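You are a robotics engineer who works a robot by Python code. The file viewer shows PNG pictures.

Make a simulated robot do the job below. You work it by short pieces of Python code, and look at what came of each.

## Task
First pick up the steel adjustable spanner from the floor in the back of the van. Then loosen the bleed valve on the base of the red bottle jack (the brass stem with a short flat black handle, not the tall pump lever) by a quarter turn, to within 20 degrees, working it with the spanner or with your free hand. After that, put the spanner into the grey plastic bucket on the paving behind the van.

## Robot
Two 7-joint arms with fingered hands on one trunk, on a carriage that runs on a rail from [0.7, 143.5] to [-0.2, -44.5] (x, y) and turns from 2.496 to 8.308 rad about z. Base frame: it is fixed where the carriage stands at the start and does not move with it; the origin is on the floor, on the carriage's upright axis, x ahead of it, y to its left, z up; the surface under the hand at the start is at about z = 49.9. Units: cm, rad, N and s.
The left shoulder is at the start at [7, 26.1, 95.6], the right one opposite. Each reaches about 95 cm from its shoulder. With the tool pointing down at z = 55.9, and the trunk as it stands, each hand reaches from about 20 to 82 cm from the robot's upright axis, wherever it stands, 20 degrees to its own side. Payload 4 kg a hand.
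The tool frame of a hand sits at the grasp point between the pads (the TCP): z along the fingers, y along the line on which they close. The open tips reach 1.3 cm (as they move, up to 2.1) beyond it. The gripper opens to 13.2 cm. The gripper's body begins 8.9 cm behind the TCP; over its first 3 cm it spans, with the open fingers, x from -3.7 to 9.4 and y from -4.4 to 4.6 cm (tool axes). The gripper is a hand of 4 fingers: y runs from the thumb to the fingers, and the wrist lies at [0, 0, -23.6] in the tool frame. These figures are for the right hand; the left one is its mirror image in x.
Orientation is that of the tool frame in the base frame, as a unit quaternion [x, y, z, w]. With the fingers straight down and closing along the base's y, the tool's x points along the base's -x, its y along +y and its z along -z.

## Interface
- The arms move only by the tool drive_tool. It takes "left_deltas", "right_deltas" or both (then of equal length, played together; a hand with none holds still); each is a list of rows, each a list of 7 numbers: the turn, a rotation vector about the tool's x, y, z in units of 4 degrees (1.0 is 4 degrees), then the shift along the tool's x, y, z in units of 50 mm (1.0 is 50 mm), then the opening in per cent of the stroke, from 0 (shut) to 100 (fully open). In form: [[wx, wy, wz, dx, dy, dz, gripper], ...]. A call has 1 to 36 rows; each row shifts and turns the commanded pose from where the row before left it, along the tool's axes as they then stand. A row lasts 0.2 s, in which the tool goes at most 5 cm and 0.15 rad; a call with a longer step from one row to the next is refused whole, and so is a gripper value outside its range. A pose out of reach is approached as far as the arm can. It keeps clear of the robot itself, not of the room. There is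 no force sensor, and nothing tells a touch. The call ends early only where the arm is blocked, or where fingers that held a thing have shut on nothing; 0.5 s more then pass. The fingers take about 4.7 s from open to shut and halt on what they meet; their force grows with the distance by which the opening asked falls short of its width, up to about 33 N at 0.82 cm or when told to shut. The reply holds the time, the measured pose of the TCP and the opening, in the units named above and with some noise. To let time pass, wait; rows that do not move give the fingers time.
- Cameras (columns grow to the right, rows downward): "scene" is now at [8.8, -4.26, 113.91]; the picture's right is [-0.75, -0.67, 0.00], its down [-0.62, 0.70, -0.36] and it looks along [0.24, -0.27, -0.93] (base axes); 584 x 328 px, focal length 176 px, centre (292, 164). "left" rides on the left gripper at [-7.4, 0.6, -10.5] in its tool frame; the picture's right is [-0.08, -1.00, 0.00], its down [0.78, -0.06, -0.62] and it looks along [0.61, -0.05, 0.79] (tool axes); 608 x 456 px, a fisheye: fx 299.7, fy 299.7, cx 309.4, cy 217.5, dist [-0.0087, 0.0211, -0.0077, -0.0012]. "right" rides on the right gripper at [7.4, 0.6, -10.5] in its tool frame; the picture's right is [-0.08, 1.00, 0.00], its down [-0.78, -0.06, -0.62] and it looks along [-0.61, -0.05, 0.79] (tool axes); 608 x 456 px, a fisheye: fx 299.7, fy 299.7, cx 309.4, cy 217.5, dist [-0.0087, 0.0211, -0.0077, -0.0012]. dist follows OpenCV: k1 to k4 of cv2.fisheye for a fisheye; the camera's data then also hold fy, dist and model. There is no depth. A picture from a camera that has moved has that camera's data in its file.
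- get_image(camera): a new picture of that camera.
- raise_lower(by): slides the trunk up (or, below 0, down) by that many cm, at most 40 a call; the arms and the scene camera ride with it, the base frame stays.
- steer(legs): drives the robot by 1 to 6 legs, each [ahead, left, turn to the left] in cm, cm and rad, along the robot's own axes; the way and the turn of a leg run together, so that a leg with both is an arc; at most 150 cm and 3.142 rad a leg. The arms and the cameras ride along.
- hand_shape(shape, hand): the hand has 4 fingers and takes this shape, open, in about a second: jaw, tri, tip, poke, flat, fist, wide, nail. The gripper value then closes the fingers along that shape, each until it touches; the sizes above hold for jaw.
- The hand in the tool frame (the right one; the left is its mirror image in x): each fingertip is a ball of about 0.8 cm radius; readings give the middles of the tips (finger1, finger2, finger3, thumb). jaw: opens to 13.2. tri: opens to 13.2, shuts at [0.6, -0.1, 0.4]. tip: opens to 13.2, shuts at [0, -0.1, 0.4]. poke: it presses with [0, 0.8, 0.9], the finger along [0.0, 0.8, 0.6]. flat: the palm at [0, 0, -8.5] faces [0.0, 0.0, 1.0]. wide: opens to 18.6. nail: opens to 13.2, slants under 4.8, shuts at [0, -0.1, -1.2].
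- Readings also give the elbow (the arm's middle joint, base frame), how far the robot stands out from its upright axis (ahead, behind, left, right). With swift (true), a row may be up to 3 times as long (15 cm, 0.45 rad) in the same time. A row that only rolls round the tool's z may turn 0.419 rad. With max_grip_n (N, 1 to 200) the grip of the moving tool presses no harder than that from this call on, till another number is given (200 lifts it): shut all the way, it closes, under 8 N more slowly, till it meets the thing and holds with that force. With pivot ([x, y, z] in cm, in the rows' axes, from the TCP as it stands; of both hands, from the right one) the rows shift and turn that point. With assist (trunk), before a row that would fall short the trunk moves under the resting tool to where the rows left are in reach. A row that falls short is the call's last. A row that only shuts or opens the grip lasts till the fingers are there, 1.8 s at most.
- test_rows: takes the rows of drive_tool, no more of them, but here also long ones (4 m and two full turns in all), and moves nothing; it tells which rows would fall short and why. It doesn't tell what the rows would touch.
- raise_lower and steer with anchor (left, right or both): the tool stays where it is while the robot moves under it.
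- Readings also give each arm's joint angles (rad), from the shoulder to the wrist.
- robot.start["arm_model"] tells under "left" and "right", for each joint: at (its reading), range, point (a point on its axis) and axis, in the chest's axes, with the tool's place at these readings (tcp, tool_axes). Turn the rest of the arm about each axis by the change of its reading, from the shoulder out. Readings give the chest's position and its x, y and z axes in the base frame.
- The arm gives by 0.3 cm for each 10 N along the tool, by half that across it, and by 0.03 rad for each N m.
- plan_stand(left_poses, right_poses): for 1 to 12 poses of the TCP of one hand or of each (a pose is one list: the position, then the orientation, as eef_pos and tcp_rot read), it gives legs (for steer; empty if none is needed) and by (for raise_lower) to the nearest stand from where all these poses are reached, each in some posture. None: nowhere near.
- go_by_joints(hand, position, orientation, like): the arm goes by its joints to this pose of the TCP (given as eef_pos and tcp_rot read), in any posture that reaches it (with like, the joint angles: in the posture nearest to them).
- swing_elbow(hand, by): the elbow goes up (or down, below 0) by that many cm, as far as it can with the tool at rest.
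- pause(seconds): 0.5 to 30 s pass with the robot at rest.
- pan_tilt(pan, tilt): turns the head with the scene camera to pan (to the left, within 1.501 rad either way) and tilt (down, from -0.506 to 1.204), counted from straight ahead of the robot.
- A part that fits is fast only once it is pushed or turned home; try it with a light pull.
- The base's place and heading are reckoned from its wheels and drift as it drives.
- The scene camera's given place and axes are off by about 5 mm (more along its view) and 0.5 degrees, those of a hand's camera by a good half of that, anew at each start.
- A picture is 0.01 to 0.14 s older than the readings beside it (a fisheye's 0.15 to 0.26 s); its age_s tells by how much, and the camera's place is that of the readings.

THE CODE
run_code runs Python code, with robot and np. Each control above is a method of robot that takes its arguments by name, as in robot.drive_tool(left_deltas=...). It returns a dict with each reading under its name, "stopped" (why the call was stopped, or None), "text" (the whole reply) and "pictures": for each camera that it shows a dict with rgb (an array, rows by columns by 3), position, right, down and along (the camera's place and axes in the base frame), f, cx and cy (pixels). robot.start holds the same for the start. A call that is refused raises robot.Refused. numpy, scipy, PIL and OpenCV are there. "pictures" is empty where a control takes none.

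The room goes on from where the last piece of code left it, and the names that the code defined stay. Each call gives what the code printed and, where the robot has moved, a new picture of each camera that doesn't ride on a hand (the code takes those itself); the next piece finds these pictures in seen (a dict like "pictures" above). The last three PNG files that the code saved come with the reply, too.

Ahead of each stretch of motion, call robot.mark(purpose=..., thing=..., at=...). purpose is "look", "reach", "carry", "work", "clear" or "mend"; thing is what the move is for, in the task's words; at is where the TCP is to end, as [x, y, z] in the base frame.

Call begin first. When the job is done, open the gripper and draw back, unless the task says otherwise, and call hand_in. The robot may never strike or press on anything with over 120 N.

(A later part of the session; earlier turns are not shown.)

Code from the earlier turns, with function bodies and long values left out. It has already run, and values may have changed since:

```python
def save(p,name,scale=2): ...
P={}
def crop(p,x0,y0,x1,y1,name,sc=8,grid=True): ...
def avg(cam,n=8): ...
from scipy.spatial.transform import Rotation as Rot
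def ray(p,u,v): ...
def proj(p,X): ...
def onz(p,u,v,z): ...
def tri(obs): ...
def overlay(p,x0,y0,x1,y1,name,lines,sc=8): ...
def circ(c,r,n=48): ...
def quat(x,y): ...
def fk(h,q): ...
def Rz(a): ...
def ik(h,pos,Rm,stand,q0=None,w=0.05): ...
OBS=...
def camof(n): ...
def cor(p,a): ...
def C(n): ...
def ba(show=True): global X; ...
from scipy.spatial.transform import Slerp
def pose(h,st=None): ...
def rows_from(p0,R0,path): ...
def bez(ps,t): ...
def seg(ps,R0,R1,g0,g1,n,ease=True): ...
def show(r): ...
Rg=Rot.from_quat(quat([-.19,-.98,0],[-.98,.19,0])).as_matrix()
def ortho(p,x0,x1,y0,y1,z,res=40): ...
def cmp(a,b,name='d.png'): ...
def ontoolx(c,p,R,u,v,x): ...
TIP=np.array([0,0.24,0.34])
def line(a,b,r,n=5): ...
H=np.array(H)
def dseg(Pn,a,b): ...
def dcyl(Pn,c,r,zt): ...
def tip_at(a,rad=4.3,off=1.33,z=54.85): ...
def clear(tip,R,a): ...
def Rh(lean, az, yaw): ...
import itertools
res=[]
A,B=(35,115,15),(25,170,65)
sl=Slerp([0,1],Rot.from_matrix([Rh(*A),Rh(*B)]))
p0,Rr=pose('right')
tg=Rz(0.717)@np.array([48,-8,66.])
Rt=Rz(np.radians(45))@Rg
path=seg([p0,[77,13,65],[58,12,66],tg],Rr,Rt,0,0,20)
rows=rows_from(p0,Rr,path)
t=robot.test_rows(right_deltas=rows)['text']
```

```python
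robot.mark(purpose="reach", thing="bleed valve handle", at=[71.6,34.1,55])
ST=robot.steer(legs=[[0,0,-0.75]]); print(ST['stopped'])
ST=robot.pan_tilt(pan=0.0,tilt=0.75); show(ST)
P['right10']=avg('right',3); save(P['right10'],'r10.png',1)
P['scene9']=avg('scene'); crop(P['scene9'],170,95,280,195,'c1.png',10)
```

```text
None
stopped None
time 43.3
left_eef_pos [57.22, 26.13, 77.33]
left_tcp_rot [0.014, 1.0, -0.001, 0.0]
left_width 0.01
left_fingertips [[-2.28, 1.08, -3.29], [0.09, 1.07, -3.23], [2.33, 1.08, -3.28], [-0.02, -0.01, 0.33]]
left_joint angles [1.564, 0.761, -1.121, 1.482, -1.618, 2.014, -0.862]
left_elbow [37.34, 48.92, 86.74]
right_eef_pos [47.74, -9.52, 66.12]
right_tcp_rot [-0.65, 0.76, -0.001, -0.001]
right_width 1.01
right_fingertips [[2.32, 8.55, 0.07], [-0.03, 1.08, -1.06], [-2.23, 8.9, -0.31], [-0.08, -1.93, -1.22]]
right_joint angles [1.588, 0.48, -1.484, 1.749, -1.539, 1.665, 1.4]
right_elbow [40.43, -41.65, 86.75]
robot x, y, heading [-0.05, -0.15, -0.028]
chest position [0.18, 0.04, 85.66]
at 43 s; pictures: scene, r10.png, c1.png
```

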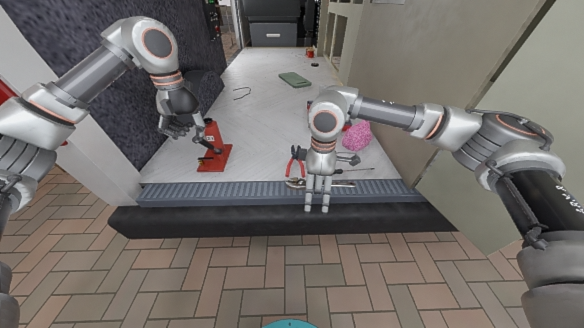

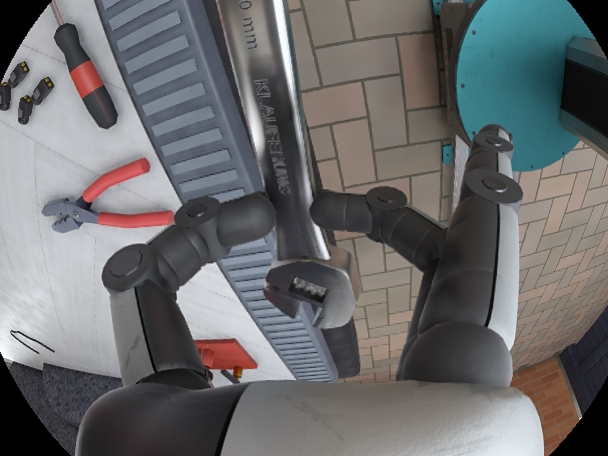

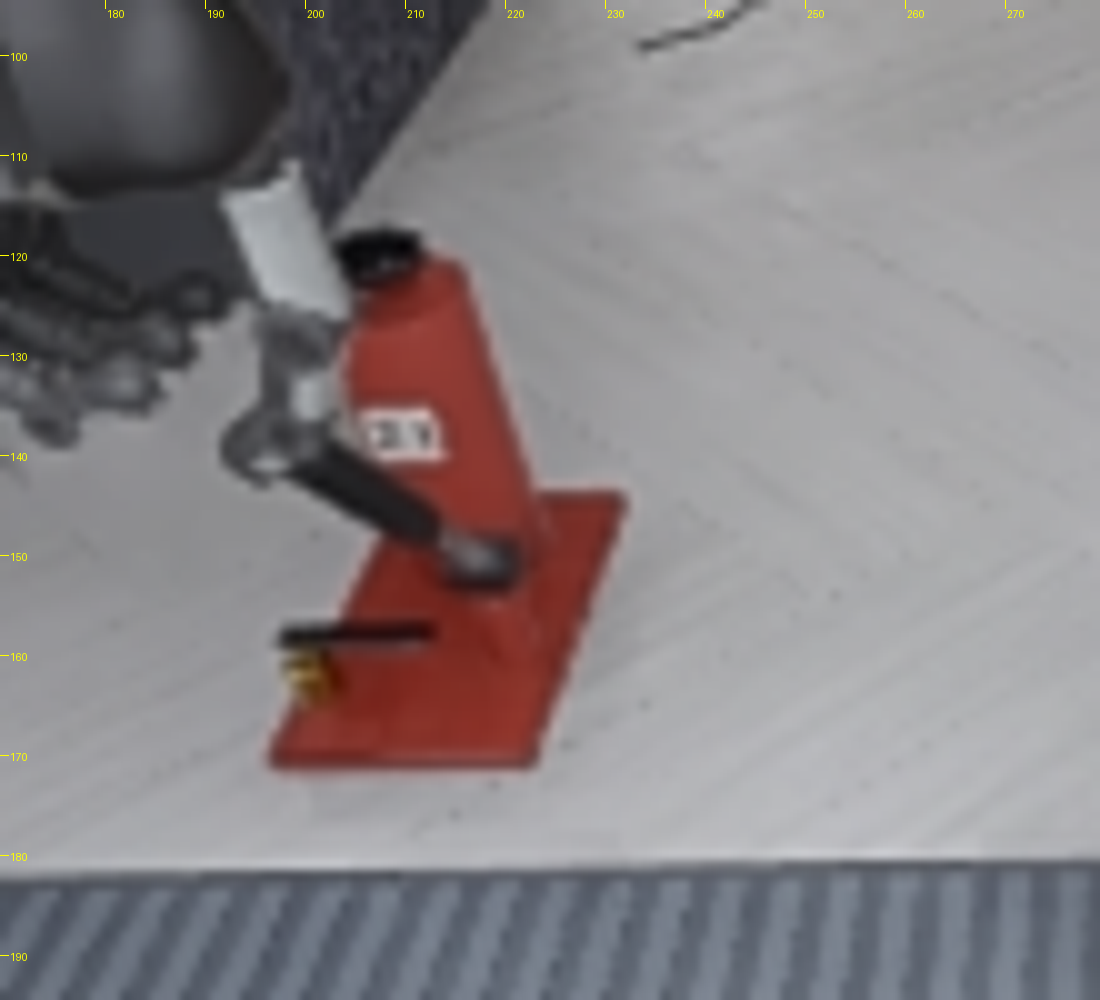

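```python
for k in ['bNL','bNR','bFR','htip','htail','saddle']: print(k,proj(C('scene9'),X[k]))
H=np.vstack([H,line([-4,0,-13],[-7.5,0.5,-12.5],1.5,3)])
TIP=np.array([0,0.0,0.33])
A,B=(37,113,30),(35,150,60); RA,RB=Rh(*A),Rh(*B); slAB=Slerp([0,1],Rot.from_matrix([RA,RB]))
for t,a in zip(np.linspace(0,1,7),np.radians(np.linspace(-90,0,7))): print({k:round(float(v),1) for k,v in clear(tip_at(a),slAB(t).as_matrix(),a).items()})
pl,Rl=pose('left')
pre=np.array([70.7,35.7,57.0])
path=seg([pl,[59,39,76],[67,44,64],pre-RA@TIP],Rl,RA,0,0,16)
q=np.array(ST['left_joint angles'])
for p,R,g in path:
    q,e,pts=ik('left',p,R,(0,0,-.028,85.66),q)
    print(p,{k:round(float(v),1) for k,v in clear(p+R@TIP,R,-np.pi/2).items()},q,pts[3],pts[5])
rows=rows_from(pl,Rl,path); print(robot.test_rows(left_deltas=rows)['text'])
def pushpath(a0,a1,n,**kw):
    out=[]
    for a in np.linspace(a0,a1,n+1)[1:]:
        R=slAB(np.clip((a+90)/90,0,1)).as_matrix(); out.append((tip_at(np.radians(a),**kw)-R@TIP,R,0))
    return out
print(robot.test_rows(left_deltas=rows_from(pl,Rl,path+pushpath(-100,5,12)))['text'])
```

```text
bNL [196.25 170.45]
bNR [222.32 169.87]
bFR [231.88 143.36]
htip [212.44 157.3 ]
htail [197.2  157.55]
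saddle [207.12 119.3 ]
{'lever': 2.5, 'pump': 2.6, 'body': 3.6, 'handle': -0.6, 'plate': 3.7}
{'lever': 2.2, 'pump': 2.2, 'body': 3.0, 'handle': -0.6, 'plate': 3.8}
{'lever': 2.1, 'pump': 1.9, 'body': 2.6, 'handle': -0.4, 'plate': 3.9}
{'lever': 2.0, 'pump': 1.5, 'body': 2.1, 'handle': -0.3, 'plate': 3.9}
{'lever': 2.2, 'pump': 1.5, 'body': 1.9, 'handle': -0.2, 'plate': 4.0}
{'lever': 2.7, 'pump': 2.0, 'body': 1.8, 'handle': 0.0, 'plate': 4.0}
{'lever': 3.3, 'pump': 2.8, 'body': 1.9, 'handle': 0.4, 'plate': 4.1}
[57.39 27.24 77.19] {'lever': 9.9, 'pump': 26.5, 'body': 24.2, 'handle': 27.3, 'plate': 26.4} [ 1.56  0.79 -1.11  1.49 -1.62  2.   -0.91] [36.6  49.63 86.7 ] [ 57.02  27.57 100.82]
[57.69 28.77 76.89] {'lever': 9.5, 'pump': 26.0, 'body': 23.6, 'handle': 26.8, 'plate': 26.2} [ 1.55  0.83 -1.1   1.5  -1.62  1.97 -0.99] [35.58 50.83 86.38] [ 56.81  29.55 100.5 ]
[58.16 30.6  76.36] {'lever': 9.1, 'pump': 25.4, 'body': 22.8, 'handle': 26.1, 'plate': 25.6} [ 1.53  0.88 -1.09  1.5  -1.63  1.93 -1.09] [34.33 52.17 85.92] [56.66 31.96 99.91]
[58.82 32.55 75.54] {'lever': 8.5, 'pump': 24.5, 'body': 21.8, 'handle': 25.0, 'plate': 24.8} [ 1.5   0.93 -1.08  1.5  -1.63  1.87 -1.21] [32.95 53.5  85.33] [56.63 34.64 98.98]
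[59.69 34.48 74.41] {'lever': 7.7, 'pump': 23.5, 'body': 20.6, 'handle': 23.6, 'plate': 23.7} [ 1.46  0.98 -1.06  1.48 -1.62  1.81 -1.35] [31.58 54.67 84.62] [56.78 37.44 97.68]
[60.73 36.26 72.96] {'lever': 7.1, 'pump': 22.2, 'body': 19.3, 'handle': 21.8, 'plate': 22.3} [ 1.42  1.02 -1.05  1.45 -1.61  1.73 -1.49] [30.36 55.6  83.81] [57.14 40.19 95.99]
[61.93 37.75 71.24] {'lever': 6.8, 'pump': 20.6, 'body': 17.7, 'handle': 19.8, 'plate': 20.6} [ 1.36  1.05 -1.04  1.41 -1.59  1.66 -1.64] [29.43 56.22 82.92] [57.71 42.75 93.96]
[63.23 38.88 69.32] {'lever': 6.8, 'pump': 18.9, 'body': 16.2, 'handle': 17.6, 'plate': 18.6} [ 1.31  1.06 -1.03  1.36 -1.57  1.58 -1.8 ] [28.87 56.51 81.94] [58.47 45.   91.65]
[64.57 39.57 67.29] {'lever': 7.1, 'pump': 17.0, 'body': 14.6, 'handle': 15.4, 'plate': 16.6} [ 1.26  1.06 -1.02  1.3  -1.54  1.51 -1.95] [28.69 56.48 80.88] [59.37 46.85 89.18]
[65.88 39.82 65.26] {'lever': 7.3, 'pump': 15.1, 'body': 13.0, 'handle': 13.1, 'plate': 14.5} [ 1.21  1.04 -1.    1.24 -1.5   1.45 -2.1 ] [28.87 56.16 79.74] [60.37 48.24 86.65]
[67.09 39.65 63.31] {'lever': 7.4, 'pump': 13.3, 'body': 11.7, 'handle': 10.8, 'plate': 12.4} [ 1.16  1.02 -0.99  1.17 -1.47  1.4  -2.24] [29.31 55.59 78.56] [61.4  49.16 84.19]
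[68.17 39.12 61.54] {'lever': 6.9, 'pump': 11.4, 'body': 10.4, 'handle': 8.7, 'plate': 10.5} [ 1.13  0.98 -0.98  1.11 -1.43  1.36 -2.37] [29.9  54.85 77.42] [62.39 49.63 81.91]
[69.07 38.33 60.02] {'lever': 6.4, 'pump': 9.6, 'body': 9.1, 'handle': 6.7, 'plate': 8.9} [ 1.1   0.95 -0.97  1.06 -1.4   1.34 -2.48] [30.55 54.02 76.37] [63.3  49.73 79.91]
[69.78 37.43 58.79] {'lever': 5.5, 'pump': 7.9, 'body': 7.8, 'handle': 5.0, 'plate': 7.5} [ 1.08  0.91 -0.96  1.01 -1.38  1.32 -2.57] [31.16 53.2  75.48] [64.06 49.57 78.25]
[70.29 36.56 57.87] {'lever': 4.7, 'pump': 6.6, 'body': 6.8, 'handle': 3.6, 'plate': 6.5} [ 1.06  0.89 -0.95  0.98 -1.36  1.31 -2.64] [31.66 52.48 74.79] [64.66 49.27 76.98]
[70.62 35.88 57.26] {'lever': 4.1, 'pump': 5.6, 'body': 6.0, 'handle': 2.6, 'plate': 5.9} [ 1.05  0.87 -0.95  0.95 -1.35  1.31 -2.69] [32.02 51.96 74.33] [65.06 48.98 76.14]
every row is in reach
left fingertips at the last pose, as now bent (base frame): [[71.7, 36.8, 61.2], [70.8, 38.4, 59.9], [69.8, 39.9, 58.5], [70.7, 35.9, 57.1]]
every row is in reach
left fingertips at the last pose, as now bent (base frame): [[78.6, 38.6, 59.2], [77.0, 39.6, 57.9], [75.4, 40.5, 56.6], [78.2, 37.6, 54.9]]
at 43 s; pictures: scene
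```

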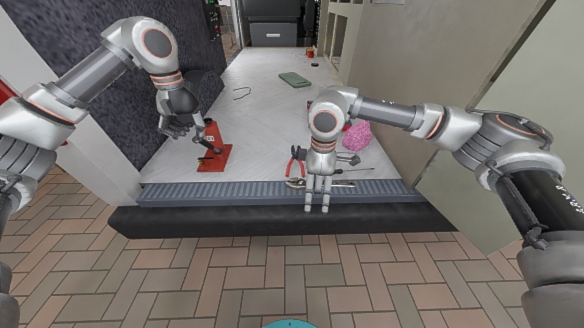

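```python
A,B=(32,110,28),(33,152,62); RA,RB=Rh(*A),Rh(*B); slAB=Slerp([0,1],Rot.from_matrix([RA,RB]))
for t,a in zip(np.linspace(0,1,7),np.radians(np.linspace(-90,0,7))): print({k:round(float(v),1) for k,v in clear(tip_at(a,z=54.95),slAB(t).as_matrix(),a).items()})
pre=np.array([70.7,35.2,56.5])
path=seg([pl,[58.5,35,76],[65.5,40,63],pre-RA@TIP],Rl,RA,0,0,16)
cl=min(min(clear(p+R@TIP,R,-np.pi/2).values()) for p,R,g in path); wy=max((p-23.6*R[:,2])[1] for p,R,g in path); print(cl,wy)
print([round(clear(p+R@TIP,R,-np.pi/2)['lever'],1) for p,R,g in path])
rows=rows_from(pl,Rl,path); t=robot.test_rows(left_deltas=rows_from(pl,Rl,path+pushpath(-100,5,12)))['text']; print(t)
if cl>1.5 and wy<48 and t.startswith('every'):
    robot.mark(purpose="reach", thing="bleed valve handle", at=[71.6,34.1,55.2])
    ST=robot.drive_tool(left_deltas=rows); show(ST)
    P['left2']=avg('left',6); save(P['left2'],'l2.png',2)
    P['scene10']=avg('scene'); crop(P['scene10'],110,80,260,195,'c1.png',8)
```

```text
{'lever': 2.1, 'pump': 2.3, 'body': 3.0, 'handle': -0.3, 'plate': 4.2}
{'lever': 1.9, 'pump': 1.9, 'body': 2.5, 'handle': -0.2, 'plate': 4.2}
{'lever': 1.6, 'pump': 1.7, 'body': 2.2, 'handle': -0.0, 'plate': 4.3}
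{'lever': 1.6, 'pump': 1.4, 'body': 1.9, 'handle': 0.0, 'plate': 4.3}
{'lever': 2.0, 'pump': 1.4, 'body': 1.5, 'handle': 0.0, 'plate': 4.3}
{'lever': 2.5, 'pump': 1.9, 'body': 1.3, 'handle': 0.2, 'plate': 4.3}
{'lever': 3.1, 'pump': 2.7, 'body': 1.6, 'handle': 0.5, 'plate': 4.3}
2.0950407167584646 47.149830203889465
[np.float64(9.9), np.float64(9.5), np.float64(8.9), np.float64(8.2), np.float64(7.2), np.float64(6.1), np.float64(5.1), np.float64(4.5), np.float64(4.4), np.float64(4.8), np.float64(4.9), np.float64(4.4), np.float64(4.2), np.float64(3.9), np.float64(3.5), np.float64(3.2)]
every row is in reach
left fingertips at the last pose, as now bent (base frame): [[78.7, 38.6, 59.2], [77.0, 39.5, 57.9], [75.3, 40.4, 56.7], [78.2, 37.6, 54.9]]
stopped None
time 47.0
left_eef_pos [70.64, 35.49, 56.96]
left_tcp_rot [0.496, 0.823, -0.174, 0.214]
left_width 0.01
left_fingertips [[-2.28, 1.08, -3.29], [0.09, 1.07, -3.23], [2.33, 1.08, -3.28], [-0.02, -0.01, 0.33]]
left_joint angles [1.157, 0.852, -1.114, 0.927, -1.339, 1.319, -2.69]
left_elbow [33.45, 51.41, 76.22]
right_eef_pos [47.74, -9.51, 66.13]
right_tcp_rot [-0.65, 0.76, -0.002, 0.0]
right_width 1.01
right_fingertips [[2.26, 8.54, 0.1], [-0.03, 1.08, -1.06], [-2.23, 8.9, -0.31], [-0.08, -1.93, -1.22]]
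right_joint angles [1.588, 0.48, -1.484, 1.749, -1.539, 1.665, 1.4]
right_elbow [40.43, -41.65, 86.75]
robot x, y, heading [-0.05, -0.15, -0.028]
chest position [0.17, 0.05, 85.62]
at 47 s; pictures: scene, l2.png, c1.png
```

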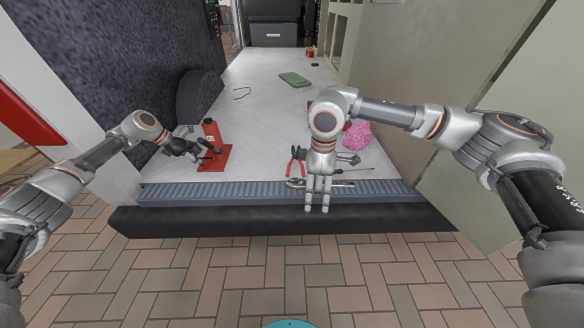

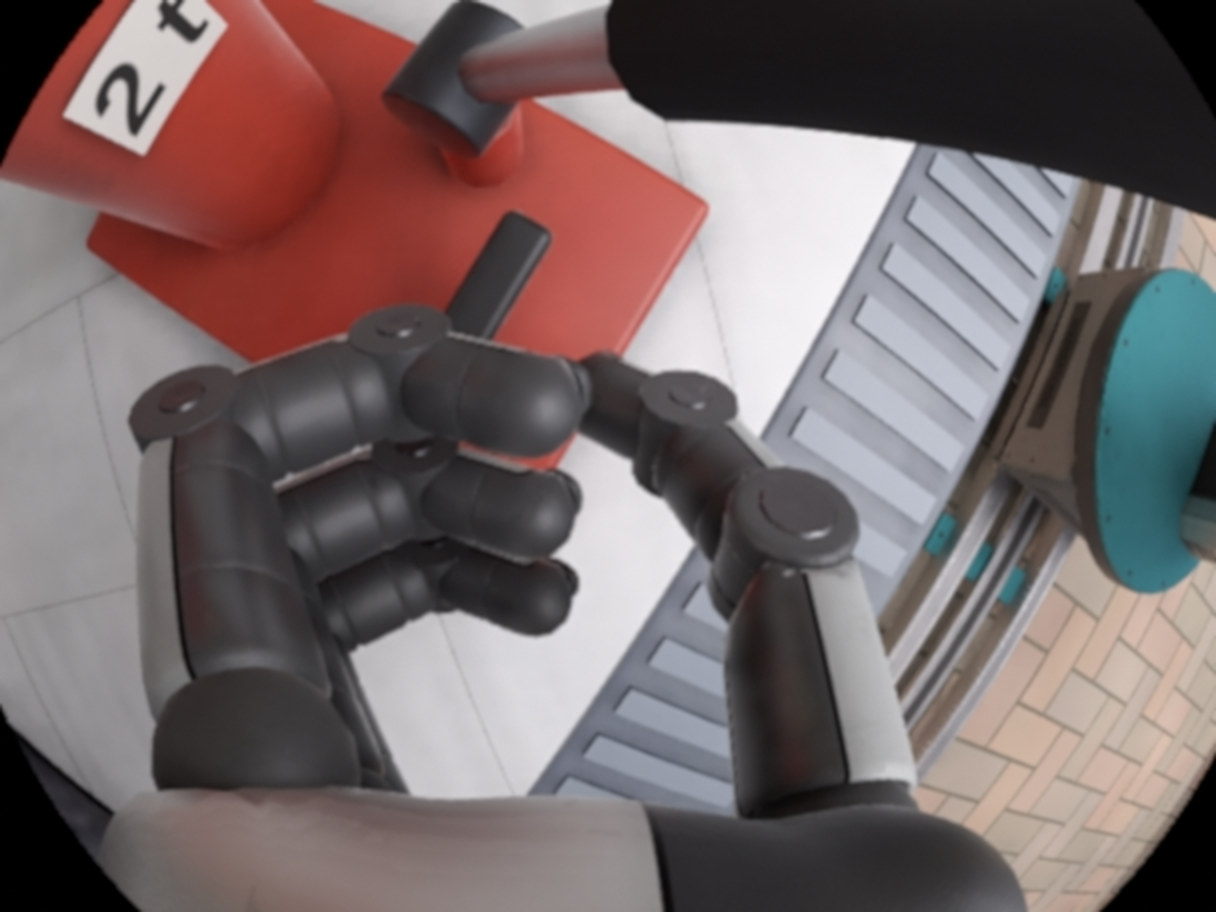

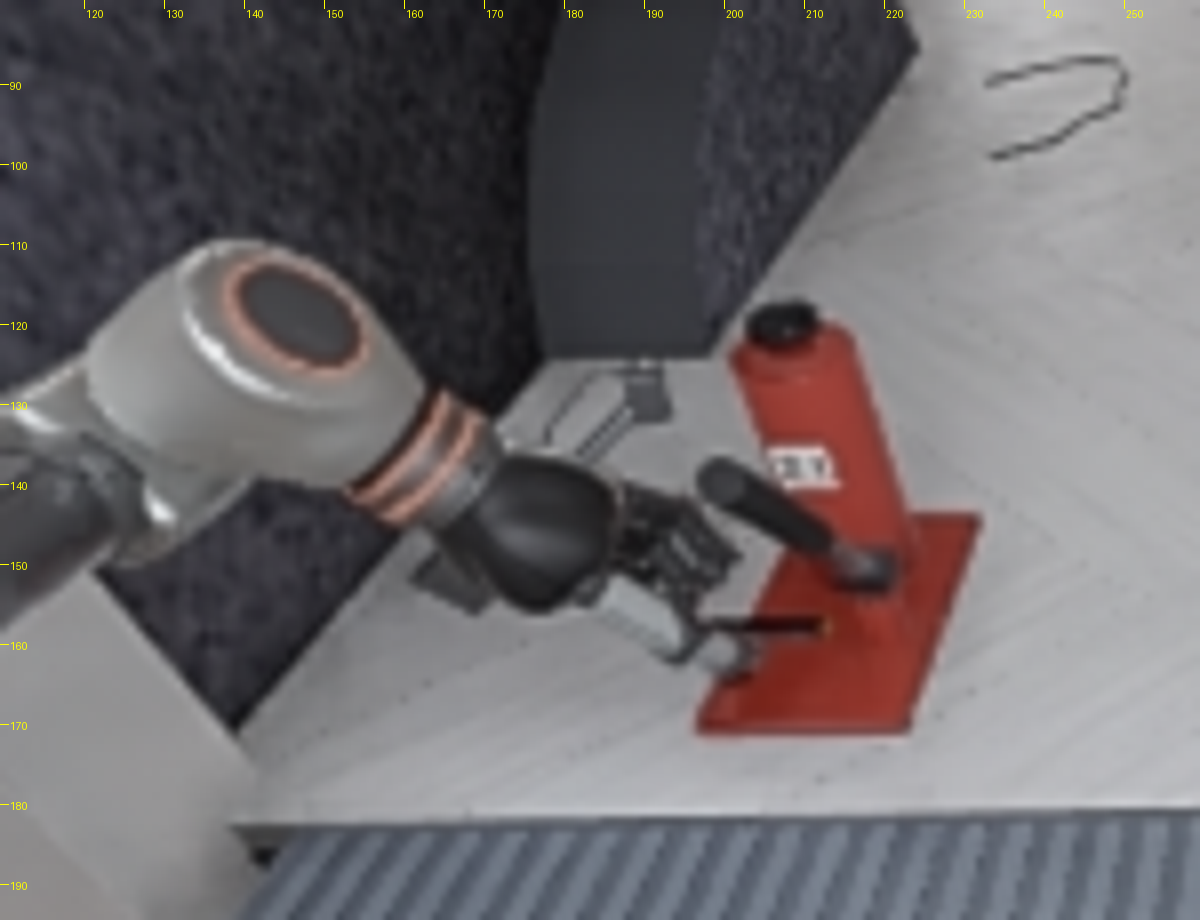

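```python
OBS['bNR']+= [('left2',354,103),('scene9',222.5,170),('right9',48,23)]
OBS['bNL']+= [('scene9',196.2,170.2),('right9',35,122)]
OBS['htip']+=[('left2',265.5,111),('scene9',212.8,157.3)]
OBS['htail']+=[('scene9',197.2,157.9)]
ba(False)
for k in ['bNL','bNR','bFR','htip','htail','stem']: print(k,X[k],[ (n,np.round(proj(C(n),X[k])-[u,v],1).tolist()) for n,u,v in OBS[k][-3:]])
c=C('left2'); pl,Rl=pose('left')
print('thumb proj',proj(c,pl+Rl@TIP))
for uv in [(253,106),(223,156),(276,119),(247,168)]: print(onz(c,*uv,55.15))
print('far-left',onz(c,43,122,51.0))
o=ortho(c,68,92,26,44,55.15,40); o.save('o.png')
overlay(c,200,80,400,260,'c1.png',[[pl+Rl@TIP]],5)
```

```text
scene [-0.28  0.21 -0.09] [0.88 0.01 0.05]
left [-0.22 -0.25  0.02] [ 0.44 -0.21  0.37]
right [-0.22  0.1   0.24] [0.38 0.06 0.04]
bNL [70.09 39.79 50.98] [('scene4', [-0.3, 0.1]), ('scene9', [-0.1, 0.2]), ('right9', [0.2, -2.1])]
bNR [70.17 28.15 50.72] [('left2', [0.3, 0.0]), ('scene9', [0.0, 0.2]), ('right9', [-1.4, 0.8])]
bFR [89.89 28.17 51.02] [('right1', [1.3, -0.4]), ('scene4', [0.2, -0.2]), ('right2', [-0.4, 0.5])]
htip [74.04 32.45 55.09] [('scene4', [0.4, 0.3]), ('left2', [0.0, -0.1]), ('scene9', [-0.3, 0.0])]
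htail [73.91 39.13 55.2 ] [('scene2', [-0.0, -0.1]), ('scene4', [0.0, -0.2]), ('scene9', [0.0, -0.3])]
stem [73.93 38.44 52.55] [('right0', [0.4, 0.4]), ('scene2', [-0.3, 0.0]), ('scene4', [0.2, -0.0])]
thumb proj [297.16 198.67]
[74.68 32.55 55.15]
[74.68 35.35 55.15]
[73.38 32.56 55.15]
[73.37 35.28 55.15]
far-left [90.26 39.82 51.  ]
at 47 s; pictures: o.png, c1.png
```

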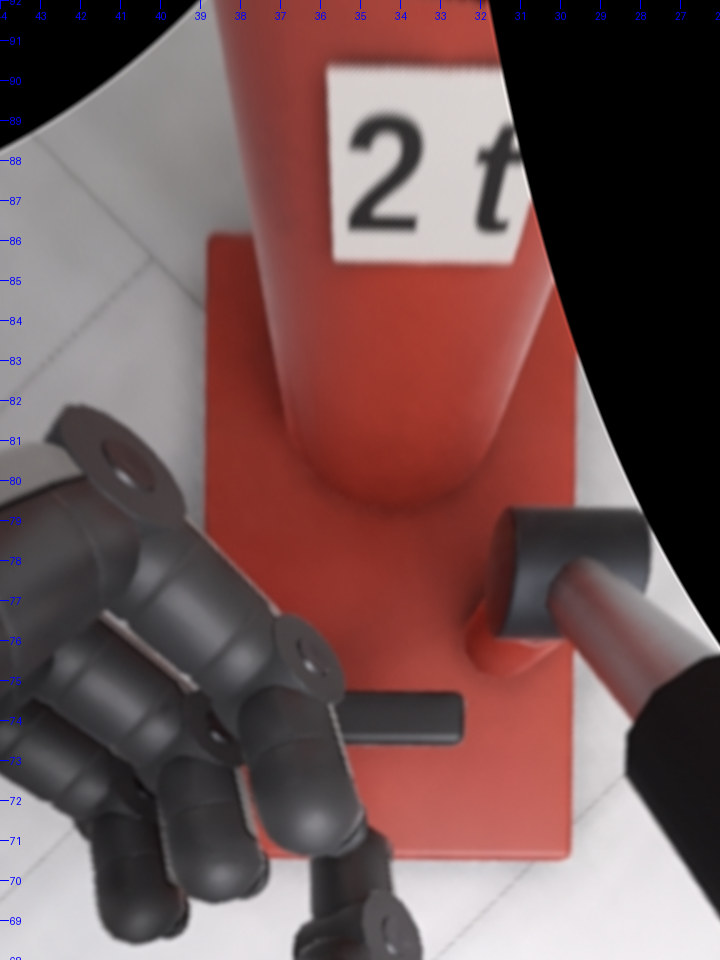

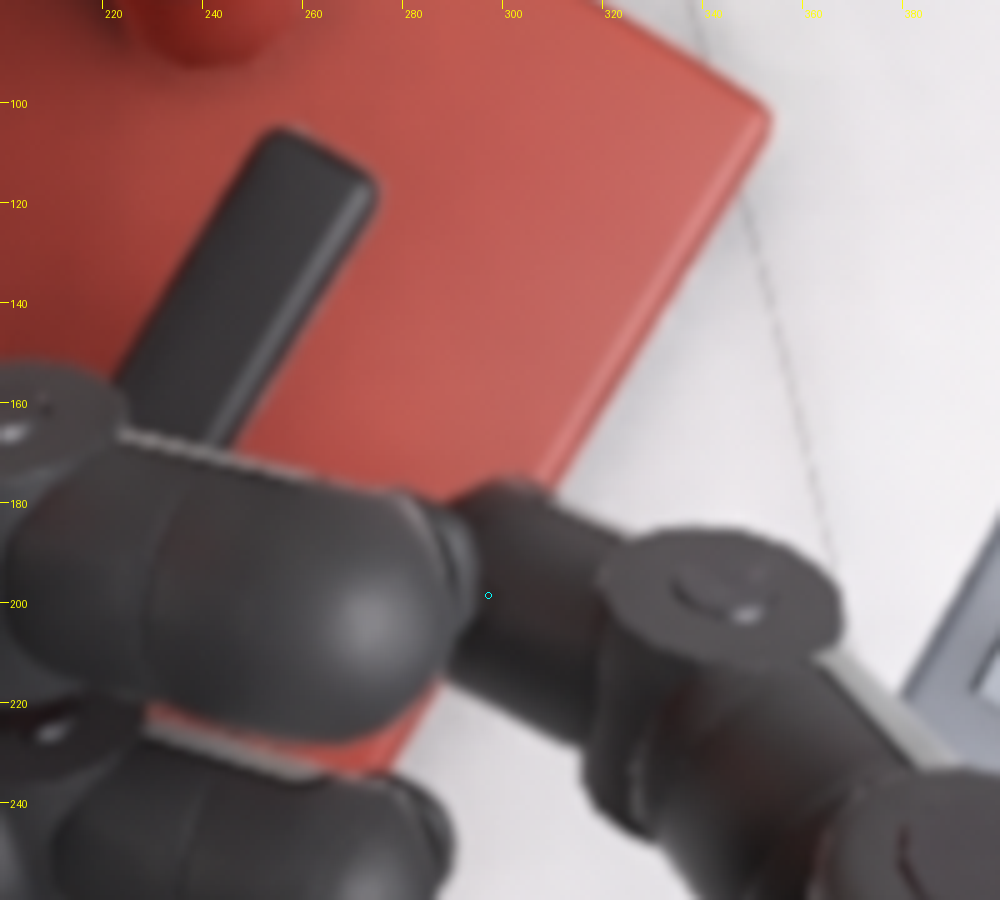

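```python
STEM=np.array([74.0,38.45,55.05]); KW=dict(rad=4.5,off=1.45,z=54.95)
pl,Rl=pose('left')
t0=tip_at(-np.pi/2,**KW)
path=seg([pl,np.array([71.0,34.0,54.9])-RA@TIP,t0-[0.25,0,0]-RA@TIP],Rl,RA,0,0,4,ease=False)+pushpath(-93,-72,4,**KW)
robot.mark(purpose="work", thing="bleed valve handle", at=[78.4,37.1,55.2])
ST=robot.drive_tool(left_deltas=rows_from(pl,Rl,path)); CMD=path[-1]; show(ST); print('cmd',CMD[0])
P['left3']=avg('left',4); save(P['left3'],'l3.png',2)
ortho(C('left3'),68,92,26,44,55.15,40).save('o.png')
```

```text
stopped None
time 49.0
left_eef_pos [73.9, 33.85, 55.42]
left_tcp_rot [0.443, 0.853, -0.15, 0.23]
left_width 0.01
left_fingertips [[-2.28, 1.08, -3.29], [0.09, 1.07, -3.23], [2.33, 1.08, -3.28], [0.04, -0.1, 0.42]]
left_joint angles [1.162, 0.785, -1.127, 0.869, -1.389, 1.216, -2.578]
left_elbow [35.07, 49.41, 75.76]
right_eef_pos [47.71, -9.54, 66.14]
right_tcp_rot [-0.651, 0.759, -0.002, 0.0]
right_width 1.01
right_fingertips [[2.31, 8.56, -0.04], [0.0, 1.12, -1.09], [-2.23, 8.9, -0.31], [-0.04, -1.89, -1.15]]
right_joint angles [1.588, 0.48, -1.484, 1.749, -1.539, 1.665, 1.4]
right_elbow [40.43, -41.65, 86.75]
robot x, y, heading [-0.05, -0.15, -0.028]
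chest position [0.14, 0.02, 85.62]
cmd [73.93 33.88 55.23]
at 49 s; pictures: scene, l3.png, o.png
```

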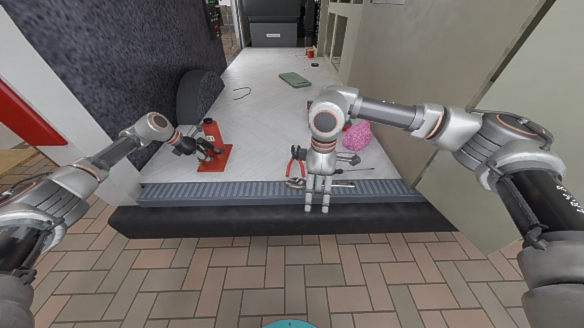

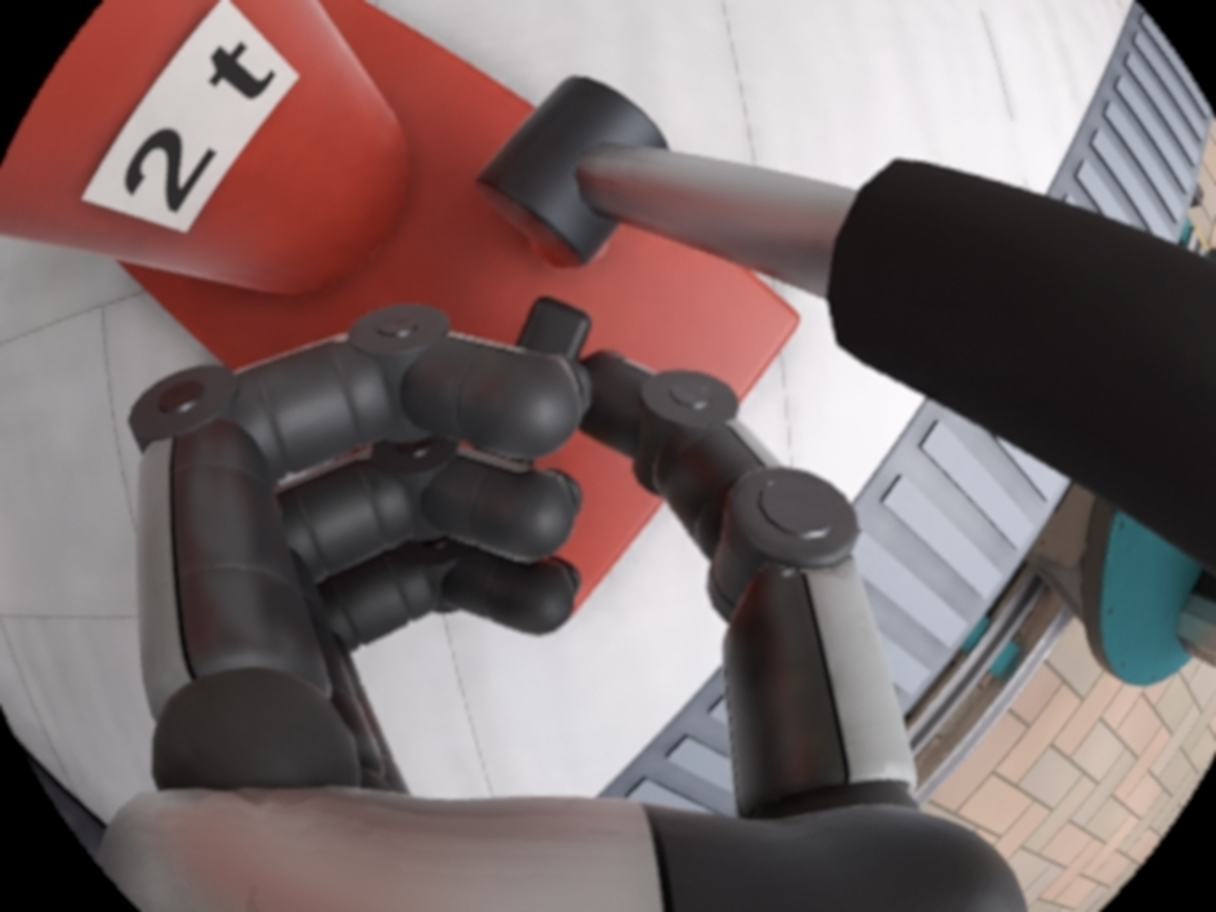

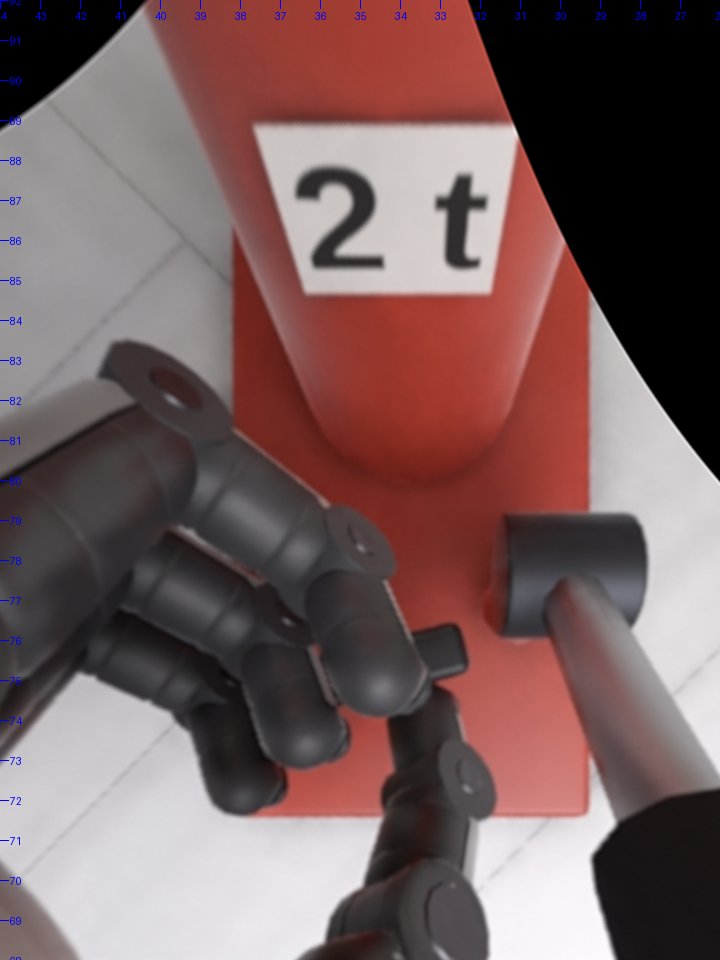

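```python
pl,Rl=pose('left')
path=pushpath(-72,0,12,**KW)
print([round(min(clear(p+R@TIP,R,0)[k] for k in('lever','pump','body')),1) for p,R,g in path])
ST=robot.drive_tool(left_deltas=rows_from(pl,Rl,path)); CMD=path[-1]; show(ST); print('cmd',CMD[0])
P['left4']=avg('left',4); save(P['left4'],'l4.png',2)
ortho(C('left4'),68,92,26,44,55.15,40).save('o.png')
```

```text
[np.float64(1.5), np.float64(1.4), np.float64(1.4), np.float64(1.2), np.float64(1.1), np.float64(1.1), np.float64(1.2), np.float64(1.2), np.float64(1.1), np.float64(1.1), np.float64(1.2), np.float64(1.3)]
stopped None
time 51.8
left_eef_pos [78.48, 36.97, 54.78]
left_tcp_rot [0.23, 0.931, -0.072, 0.274]
left_width 0.01
left_fingertips [[-2.28, 1.08, -3.29], [0.09, 1.07, -3.23], [2.33, 1.08, -3.28], [0.02, -0.03, 0.43]]
left_joint angles [1.185, 0.805, -1.182, 0.93, -1.59, 0.97, -2.032]
left_elbow [34.75, 50.17, 76.46]
right_eef_pos [47.74, -9.54, 66.12]
right_tcp_rot [-0.651, 0.759, -0.001, -0.001]
right_width 1.0
right_fingertips [[2.32, 8.67, 0.03], [0.0, 1.12, -1.09], [-2.23, 8.9, -0.31], [-0.04, -1.89, -1.15]]
right_joint angles [1.588, 0.48, -1.484, 1.749, -1.539, 1.665, 1.4]
right_elbow [40.43, -41.65, 86.75]
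robot x, y, heading [-0.05, -0.15, -0.028]
chest position [0.18, 0.03, 85.62]
cmd [78.34 37.08 55.23]
at 52 s; pictures: scene, l4.png, o.png
```

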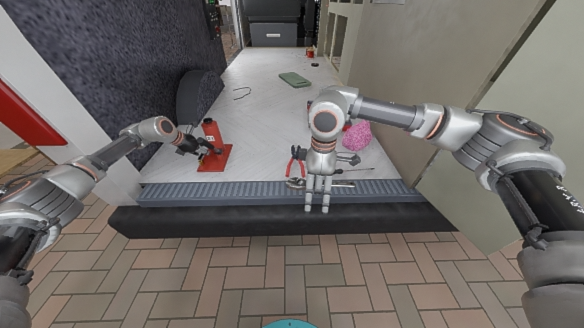

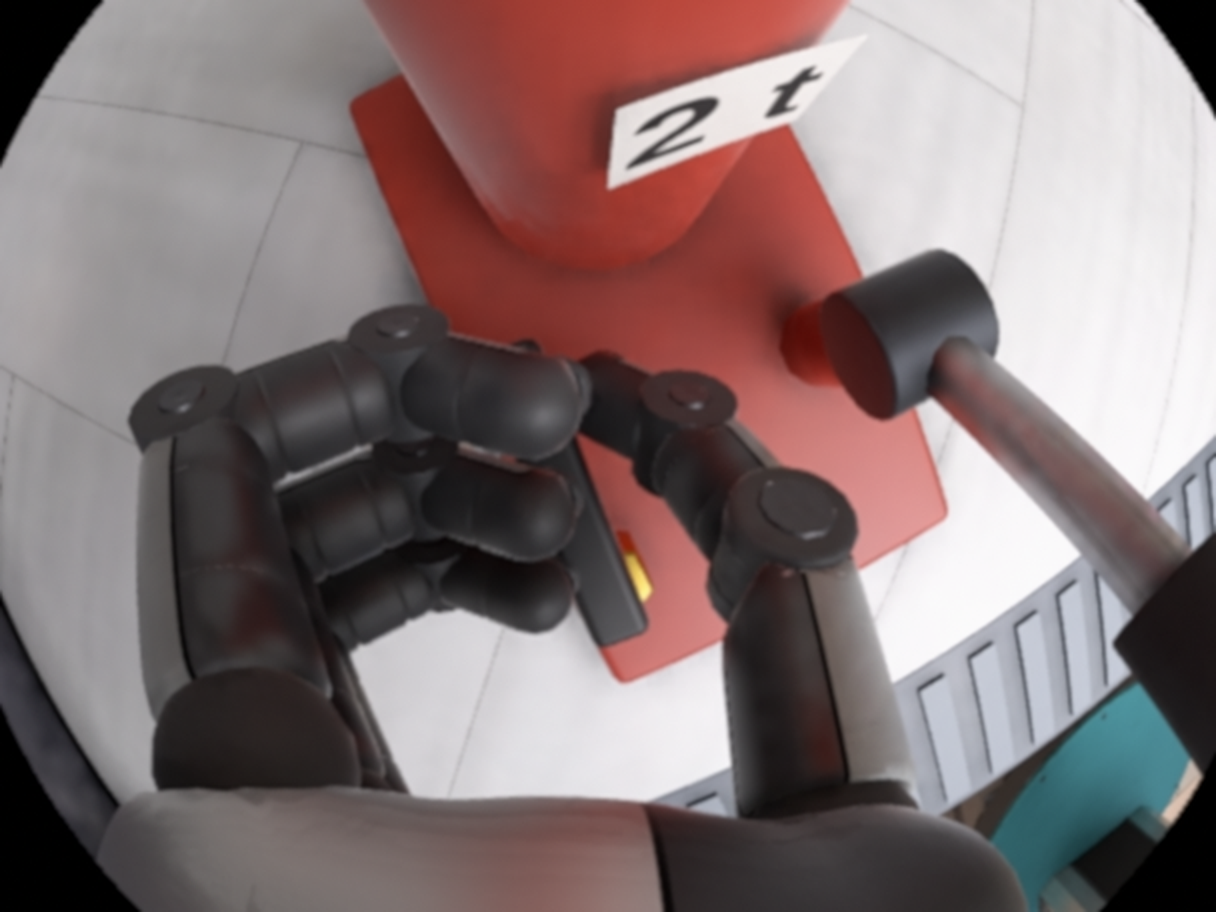

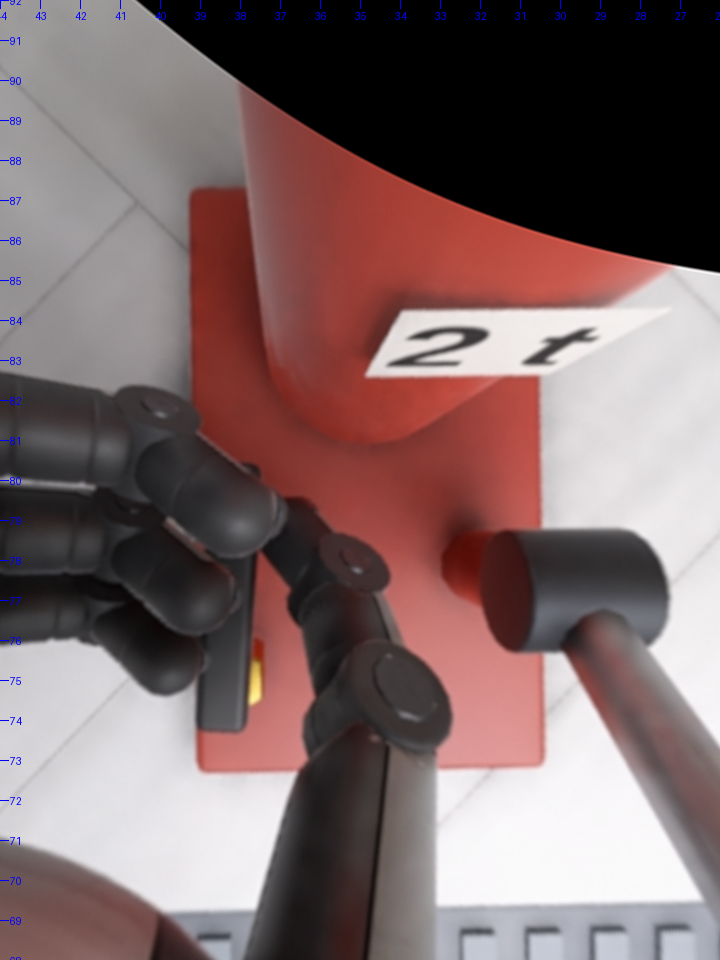

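```python
c=C('left4'); a,b=onz(c,323.5,311,55.15),onz(c,268,173,55.15); print('angle',np.degrees(np.arctan2(*(b-a)[1::-1])))
pl,Rl=pose('left')
p1=pl+[-0.4,-0.55,0.3]; p2=pl+[-1.2,-0.6,1.8]
path=[(p1,Rl,0),(p2,Rl,0)]+seg([p2,[73,39,63],[60,44,68],[52,36,69],[54,18,68]],Rl,Rl,0,0,14)
for p,R,g in path: print(p,{k:round(float(v),1) for k,v in clear(p+R@TIP,R,-0.05).items()},(p-23.6*R[:,2]))
rows=rows_from(pl,Rl,path); t=robot.test_rows(left_deltas=rows)['text']; print(t, np.abs(np.linalg.norm(np.array(rows)[:,3:6],axis=1)).max())
```

```text
angle -3.021855474991588
[78.08 36.42 55.08] {'lever': 2.4, 'pump': 1.9, 'body': 1.1, 'handle': -0.0, 'plate': 4.1} [66.82 42.56 74.89]
[77.28 36.37 56.58] {'lever': 2.3, 'pump': 2.3, 'body': 2.7, 'handle': 1.4, 'plate': 5.6} [66.02 42.51 76.39]
[76.63 36.75 57.45] {'lever': 2.7, 'pump': 3.0, 'body': 3.4, 'handle': 2.3, 'plate': 6.5} [65.37 42.89 77.27]
[75.46 37.34 58.72] {'lever': 3.3, 'pump': 4.4, 'body': 4.7, 'handle': 3.5, 'plate': 7.8} [64.2  43.48 78.53]
[73.66 38.09 60.25] {'lever': 3.9, 'pump': 6.5, 'body': 6.7, 'handle': 4.9, 'plate': 9.3} [62.4  44.23 80.06]
[71.26 38.84 61.9 ] {'lever': 4.5, 'pump': 9.1, 'body': 9.1, 'handle': 7.2, 'plate': 10.9} [60.   44.97 81.71]
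[68.34 39.35 63.54] {'lever': 5.9, 'pump': 12.1, 'body': 11.9, 'handle': 10.0, 'plate': 12.6} [57.08 45.49 83.35]
[65.15 39.37 65.03] {'lever': 6.8, 'pump': 15.2, 'body': 14.9, 'handle': 13.1, 'plate': 14.1} [53.89 45.51 84.84]
[61.95 38.65 66.29] {'lever': 7.7, 'pump': 18.0, 'body': 17.7, 'handle': 16.2, 'plate': 15.3} [50.7  44.79 86.1 ]
[59.06 37.03 67.24] {'lever': 8.0, 'pump': 20.4, 'body': 20.2, 'handle': 18.9, 'plate': 16.3} [47.8  43.17 87.05]
[56.71 34.52 67.87] {'lever': 8.4, 'pump': 21.9, 'body': 22.1, 'handle': 20.9, 'plate': 16.9} [45.45 40.65 87.68]
[55.05 31.24 68.2 ] {'lever': 8.4, 'pump': 22.9, 'body': 23.6, 'handle': 22.7, 'plate': 17.2} [43.79 37.38 88.02]
[54.09 27.51 68.31] {'lever': 8.8, 'pump': 23.6, 'body': 24.5, 'handle': 24.4, 'plate': 17.3} [42.83 33.65 88.12]
[53.74 23.74 68.25] {'lever': 9.2, 'pump': 24.0, 'body': 25.2, 'handle': 25.6, 'plate': 17.3} [42.48 29.88 88.06]
[53.79 20.41 68.12] {'lever': 9.9, 'pump': 24.5, 'body': 25.9, 'handle': 26.8, 'plate': 17.2} [42.53 26.55 87.93]
[54. 18. 68.] {'lever': 10.9, 'pump': 24.7, 'body': 26.4, 'handle': 27.7, 'plate': 17.0} [42.74 24.14 87.81]
every row is in reach
left fingertips at the last pose, as now bent (base frame): [[54.4, 19.1, 72.0], [52.7, 20.0, 70.7], [51.0, 20.9, 69.5], [54.0, 18.1, 67.6]] 0.7703096990498062
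at 52 s; pictures: scene
```

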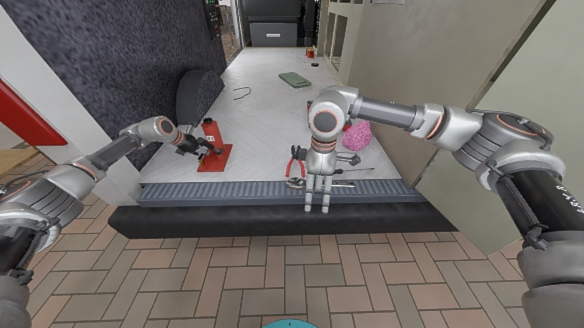

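```python
robot.mark(purpose="clear", thing="bleed valve handle", at=[54,18,68])
ST=robot.drive_tool(left_deltas=rows); show(ST)
P['scene11']=avg('scene'); P['right11']=avg('right',4)
hl=[[STEM+r*np.array([np.cos(a),np.sin(a),0]) for r in (-0.7,6)] for a in np.radians([0])]
overlay(C('scene11'),180,110,250,180,'c1.png',hl+[[X[k]] for k in('bNL','bNR','bFR','lever')],12); save(P['right11'],'r11.png',2)
print('elbow radii',np.hypot(*ST['left_elbow'][:2]),np.hypot(*ST['right_elbow'][:2]))
```

```text
stopped None
time 55.4
left_eef_pos [53.65, 18.15, 68.07]
left_tcp_rot [0.231, 0.931, -0.068, 0.274]
left_width 0.01
left_fingertips [[-2.28, 1.08, -3.29], [0.09, 1.07, -3.23], [2.33, 1.08, -3.28], [-0.02, -0.02, 0.3]]
left_joint angles [1.321, 0.988, -1.143, 2.112, -1.909, 1.358, -0.946]
left_elbow [30.92, 54.92, 81.74]
right_eef_pos [47.74, -9.51, 66.13]
right_tcp_rot [-0.65, 0.76, -0.002, -0.001]
right_width 1.0
right_fingertips [[2.32, 8.67, 0.03], [0.0, 1.12, -1.09], [-2.23, 8.9, -0.31], [-0.04, -1.89, -1.15]]
right_joint angles [1.587, 0.48, -1.485, 1.751, -1.543, 1.663, 1.4]
right_elbow [40.21, -41.78, 86.38]
robot x, y, heading [-0.05, -0.15, -0.028]
chest position [-0.0, 0.07, 86.03]
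elbow radii 63.0258105858227 57.9863130402339
at 55 s; pictures: scene, c1.png, r11.png
```

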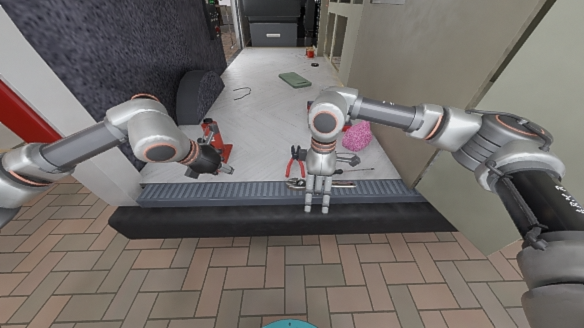

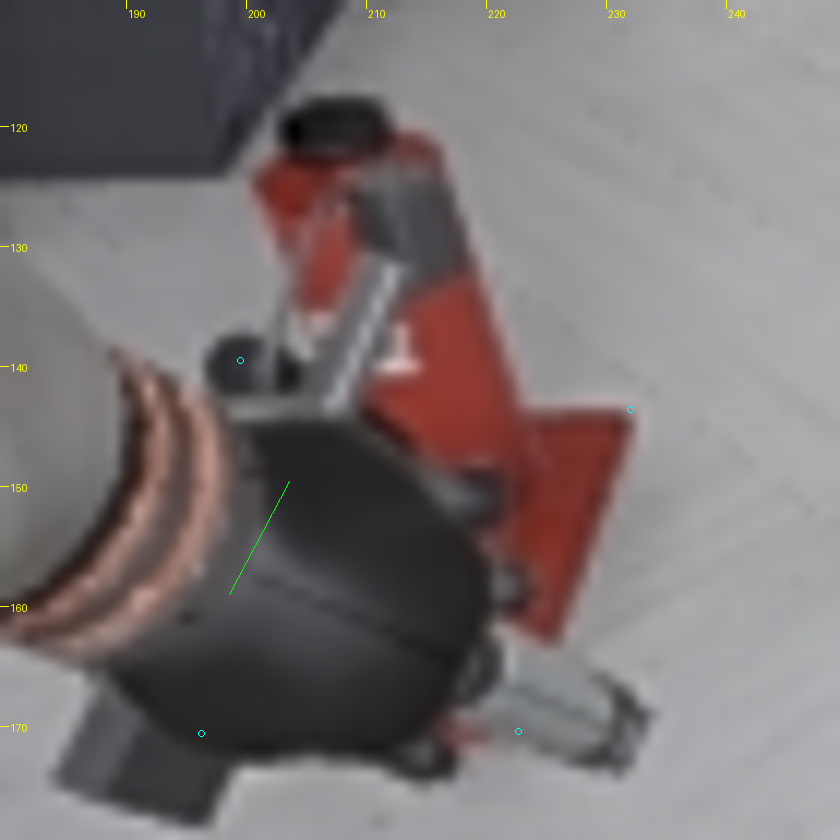

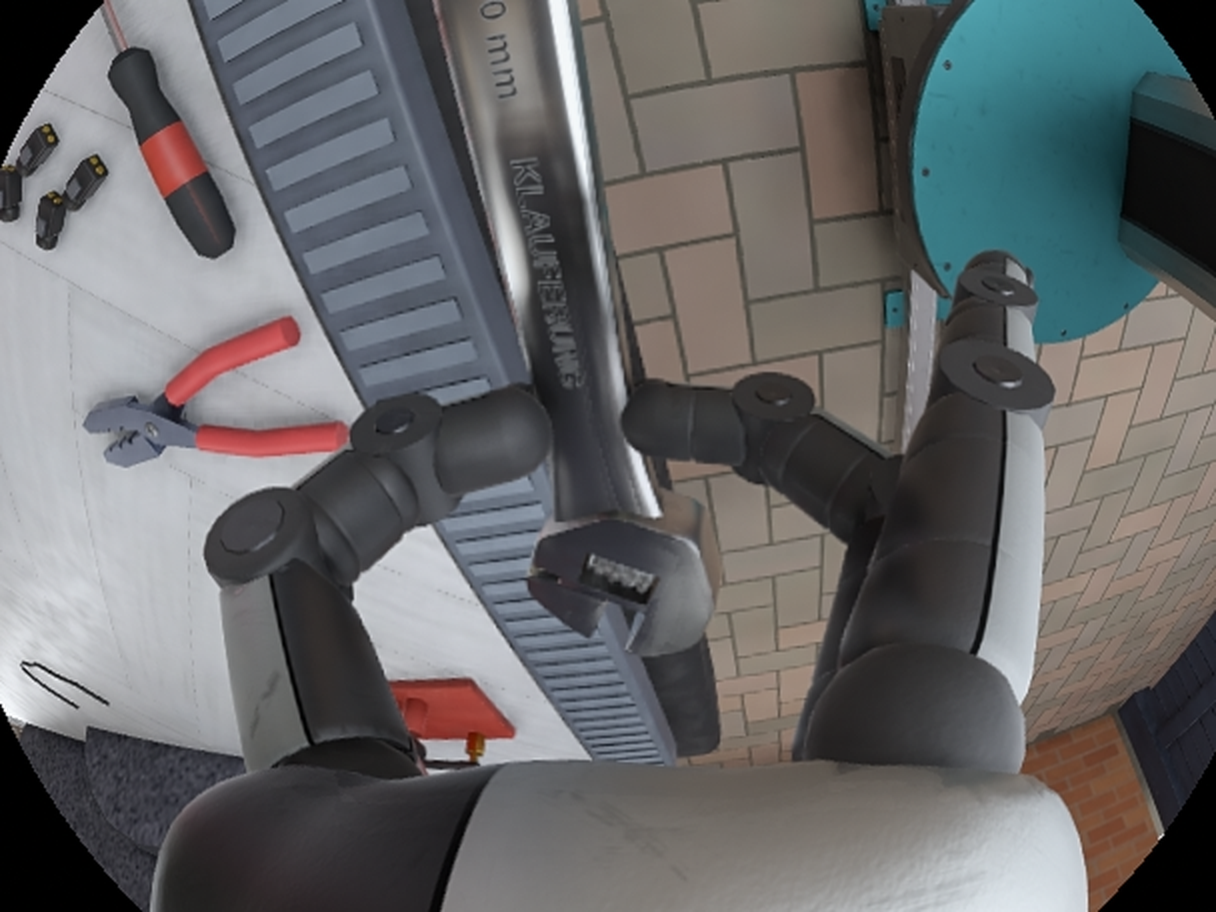

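```python
hl=[[STEM+r*np.array([np.cos(a),np.sin(a),0]) for r in (-0.7,6)] for a in np.radians([0])]
overlay(C('right11'),190,330,270,395,'c1.png',[[h] for h in hl[0]]+[[X[k]] for k in('bNL','bNR')],12)
robot.mark(purpose="carry", thing="steel adjustable spanner", at=[-68,-77,17])
ST=robot.swing_elbow(hand='left',by=-18); show(ST)
print('elbow radii',np.hypot(*ST['left_elbow'][:2]),np.hypot(*ST['right_elbow'][:2]), ST['stands out'])
```

```text
stopped None
time 56.9
left_eef_pos [53.82, 18.17, 67.76]
left_tcp_rot [0.233, 0.931, -0.073, 0.273]
left_width 0.01
left_fingertips [[-2.28, 1.08, -3.29], [0.09, 1.07, -3.23], [2.33, 1.08, -3.28], [-0.02, -0.02, 0.3]]
left_joint angles [0.707, 0.555, -0.264, 2.145, -2.234, 1.937, -1.297]
left_elbow [31.48, 44.14, 63.37]
right_eef_pos [47.75, -9.54, 66.1]
right_tcp_rot [-0.65, 0.76, -0.001, -0.001]
right_width 1.0
right_fingertips [[2.32, 8.67, 0.03], [0.0, 1.12, -1.09], [-2.23, 8.9, -0.31], [-0.04, -1.89, -1.15]]
right_joint angles [1.588, 0.48, -1.484, 1.749, -1.541, 1.665, 1.4]
right_elbow [40.57, -41.61, 86.59]
robot x, y, heading [-0.05, -0.15, -0.028]
chest position [-0.07, 0.04, 85.77]
elbow radii 54.21558816429091 58.114688332641 [58.7, 21.8, 164.7, 65.8]
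at 57 s; pictures: scene, c1.png
```

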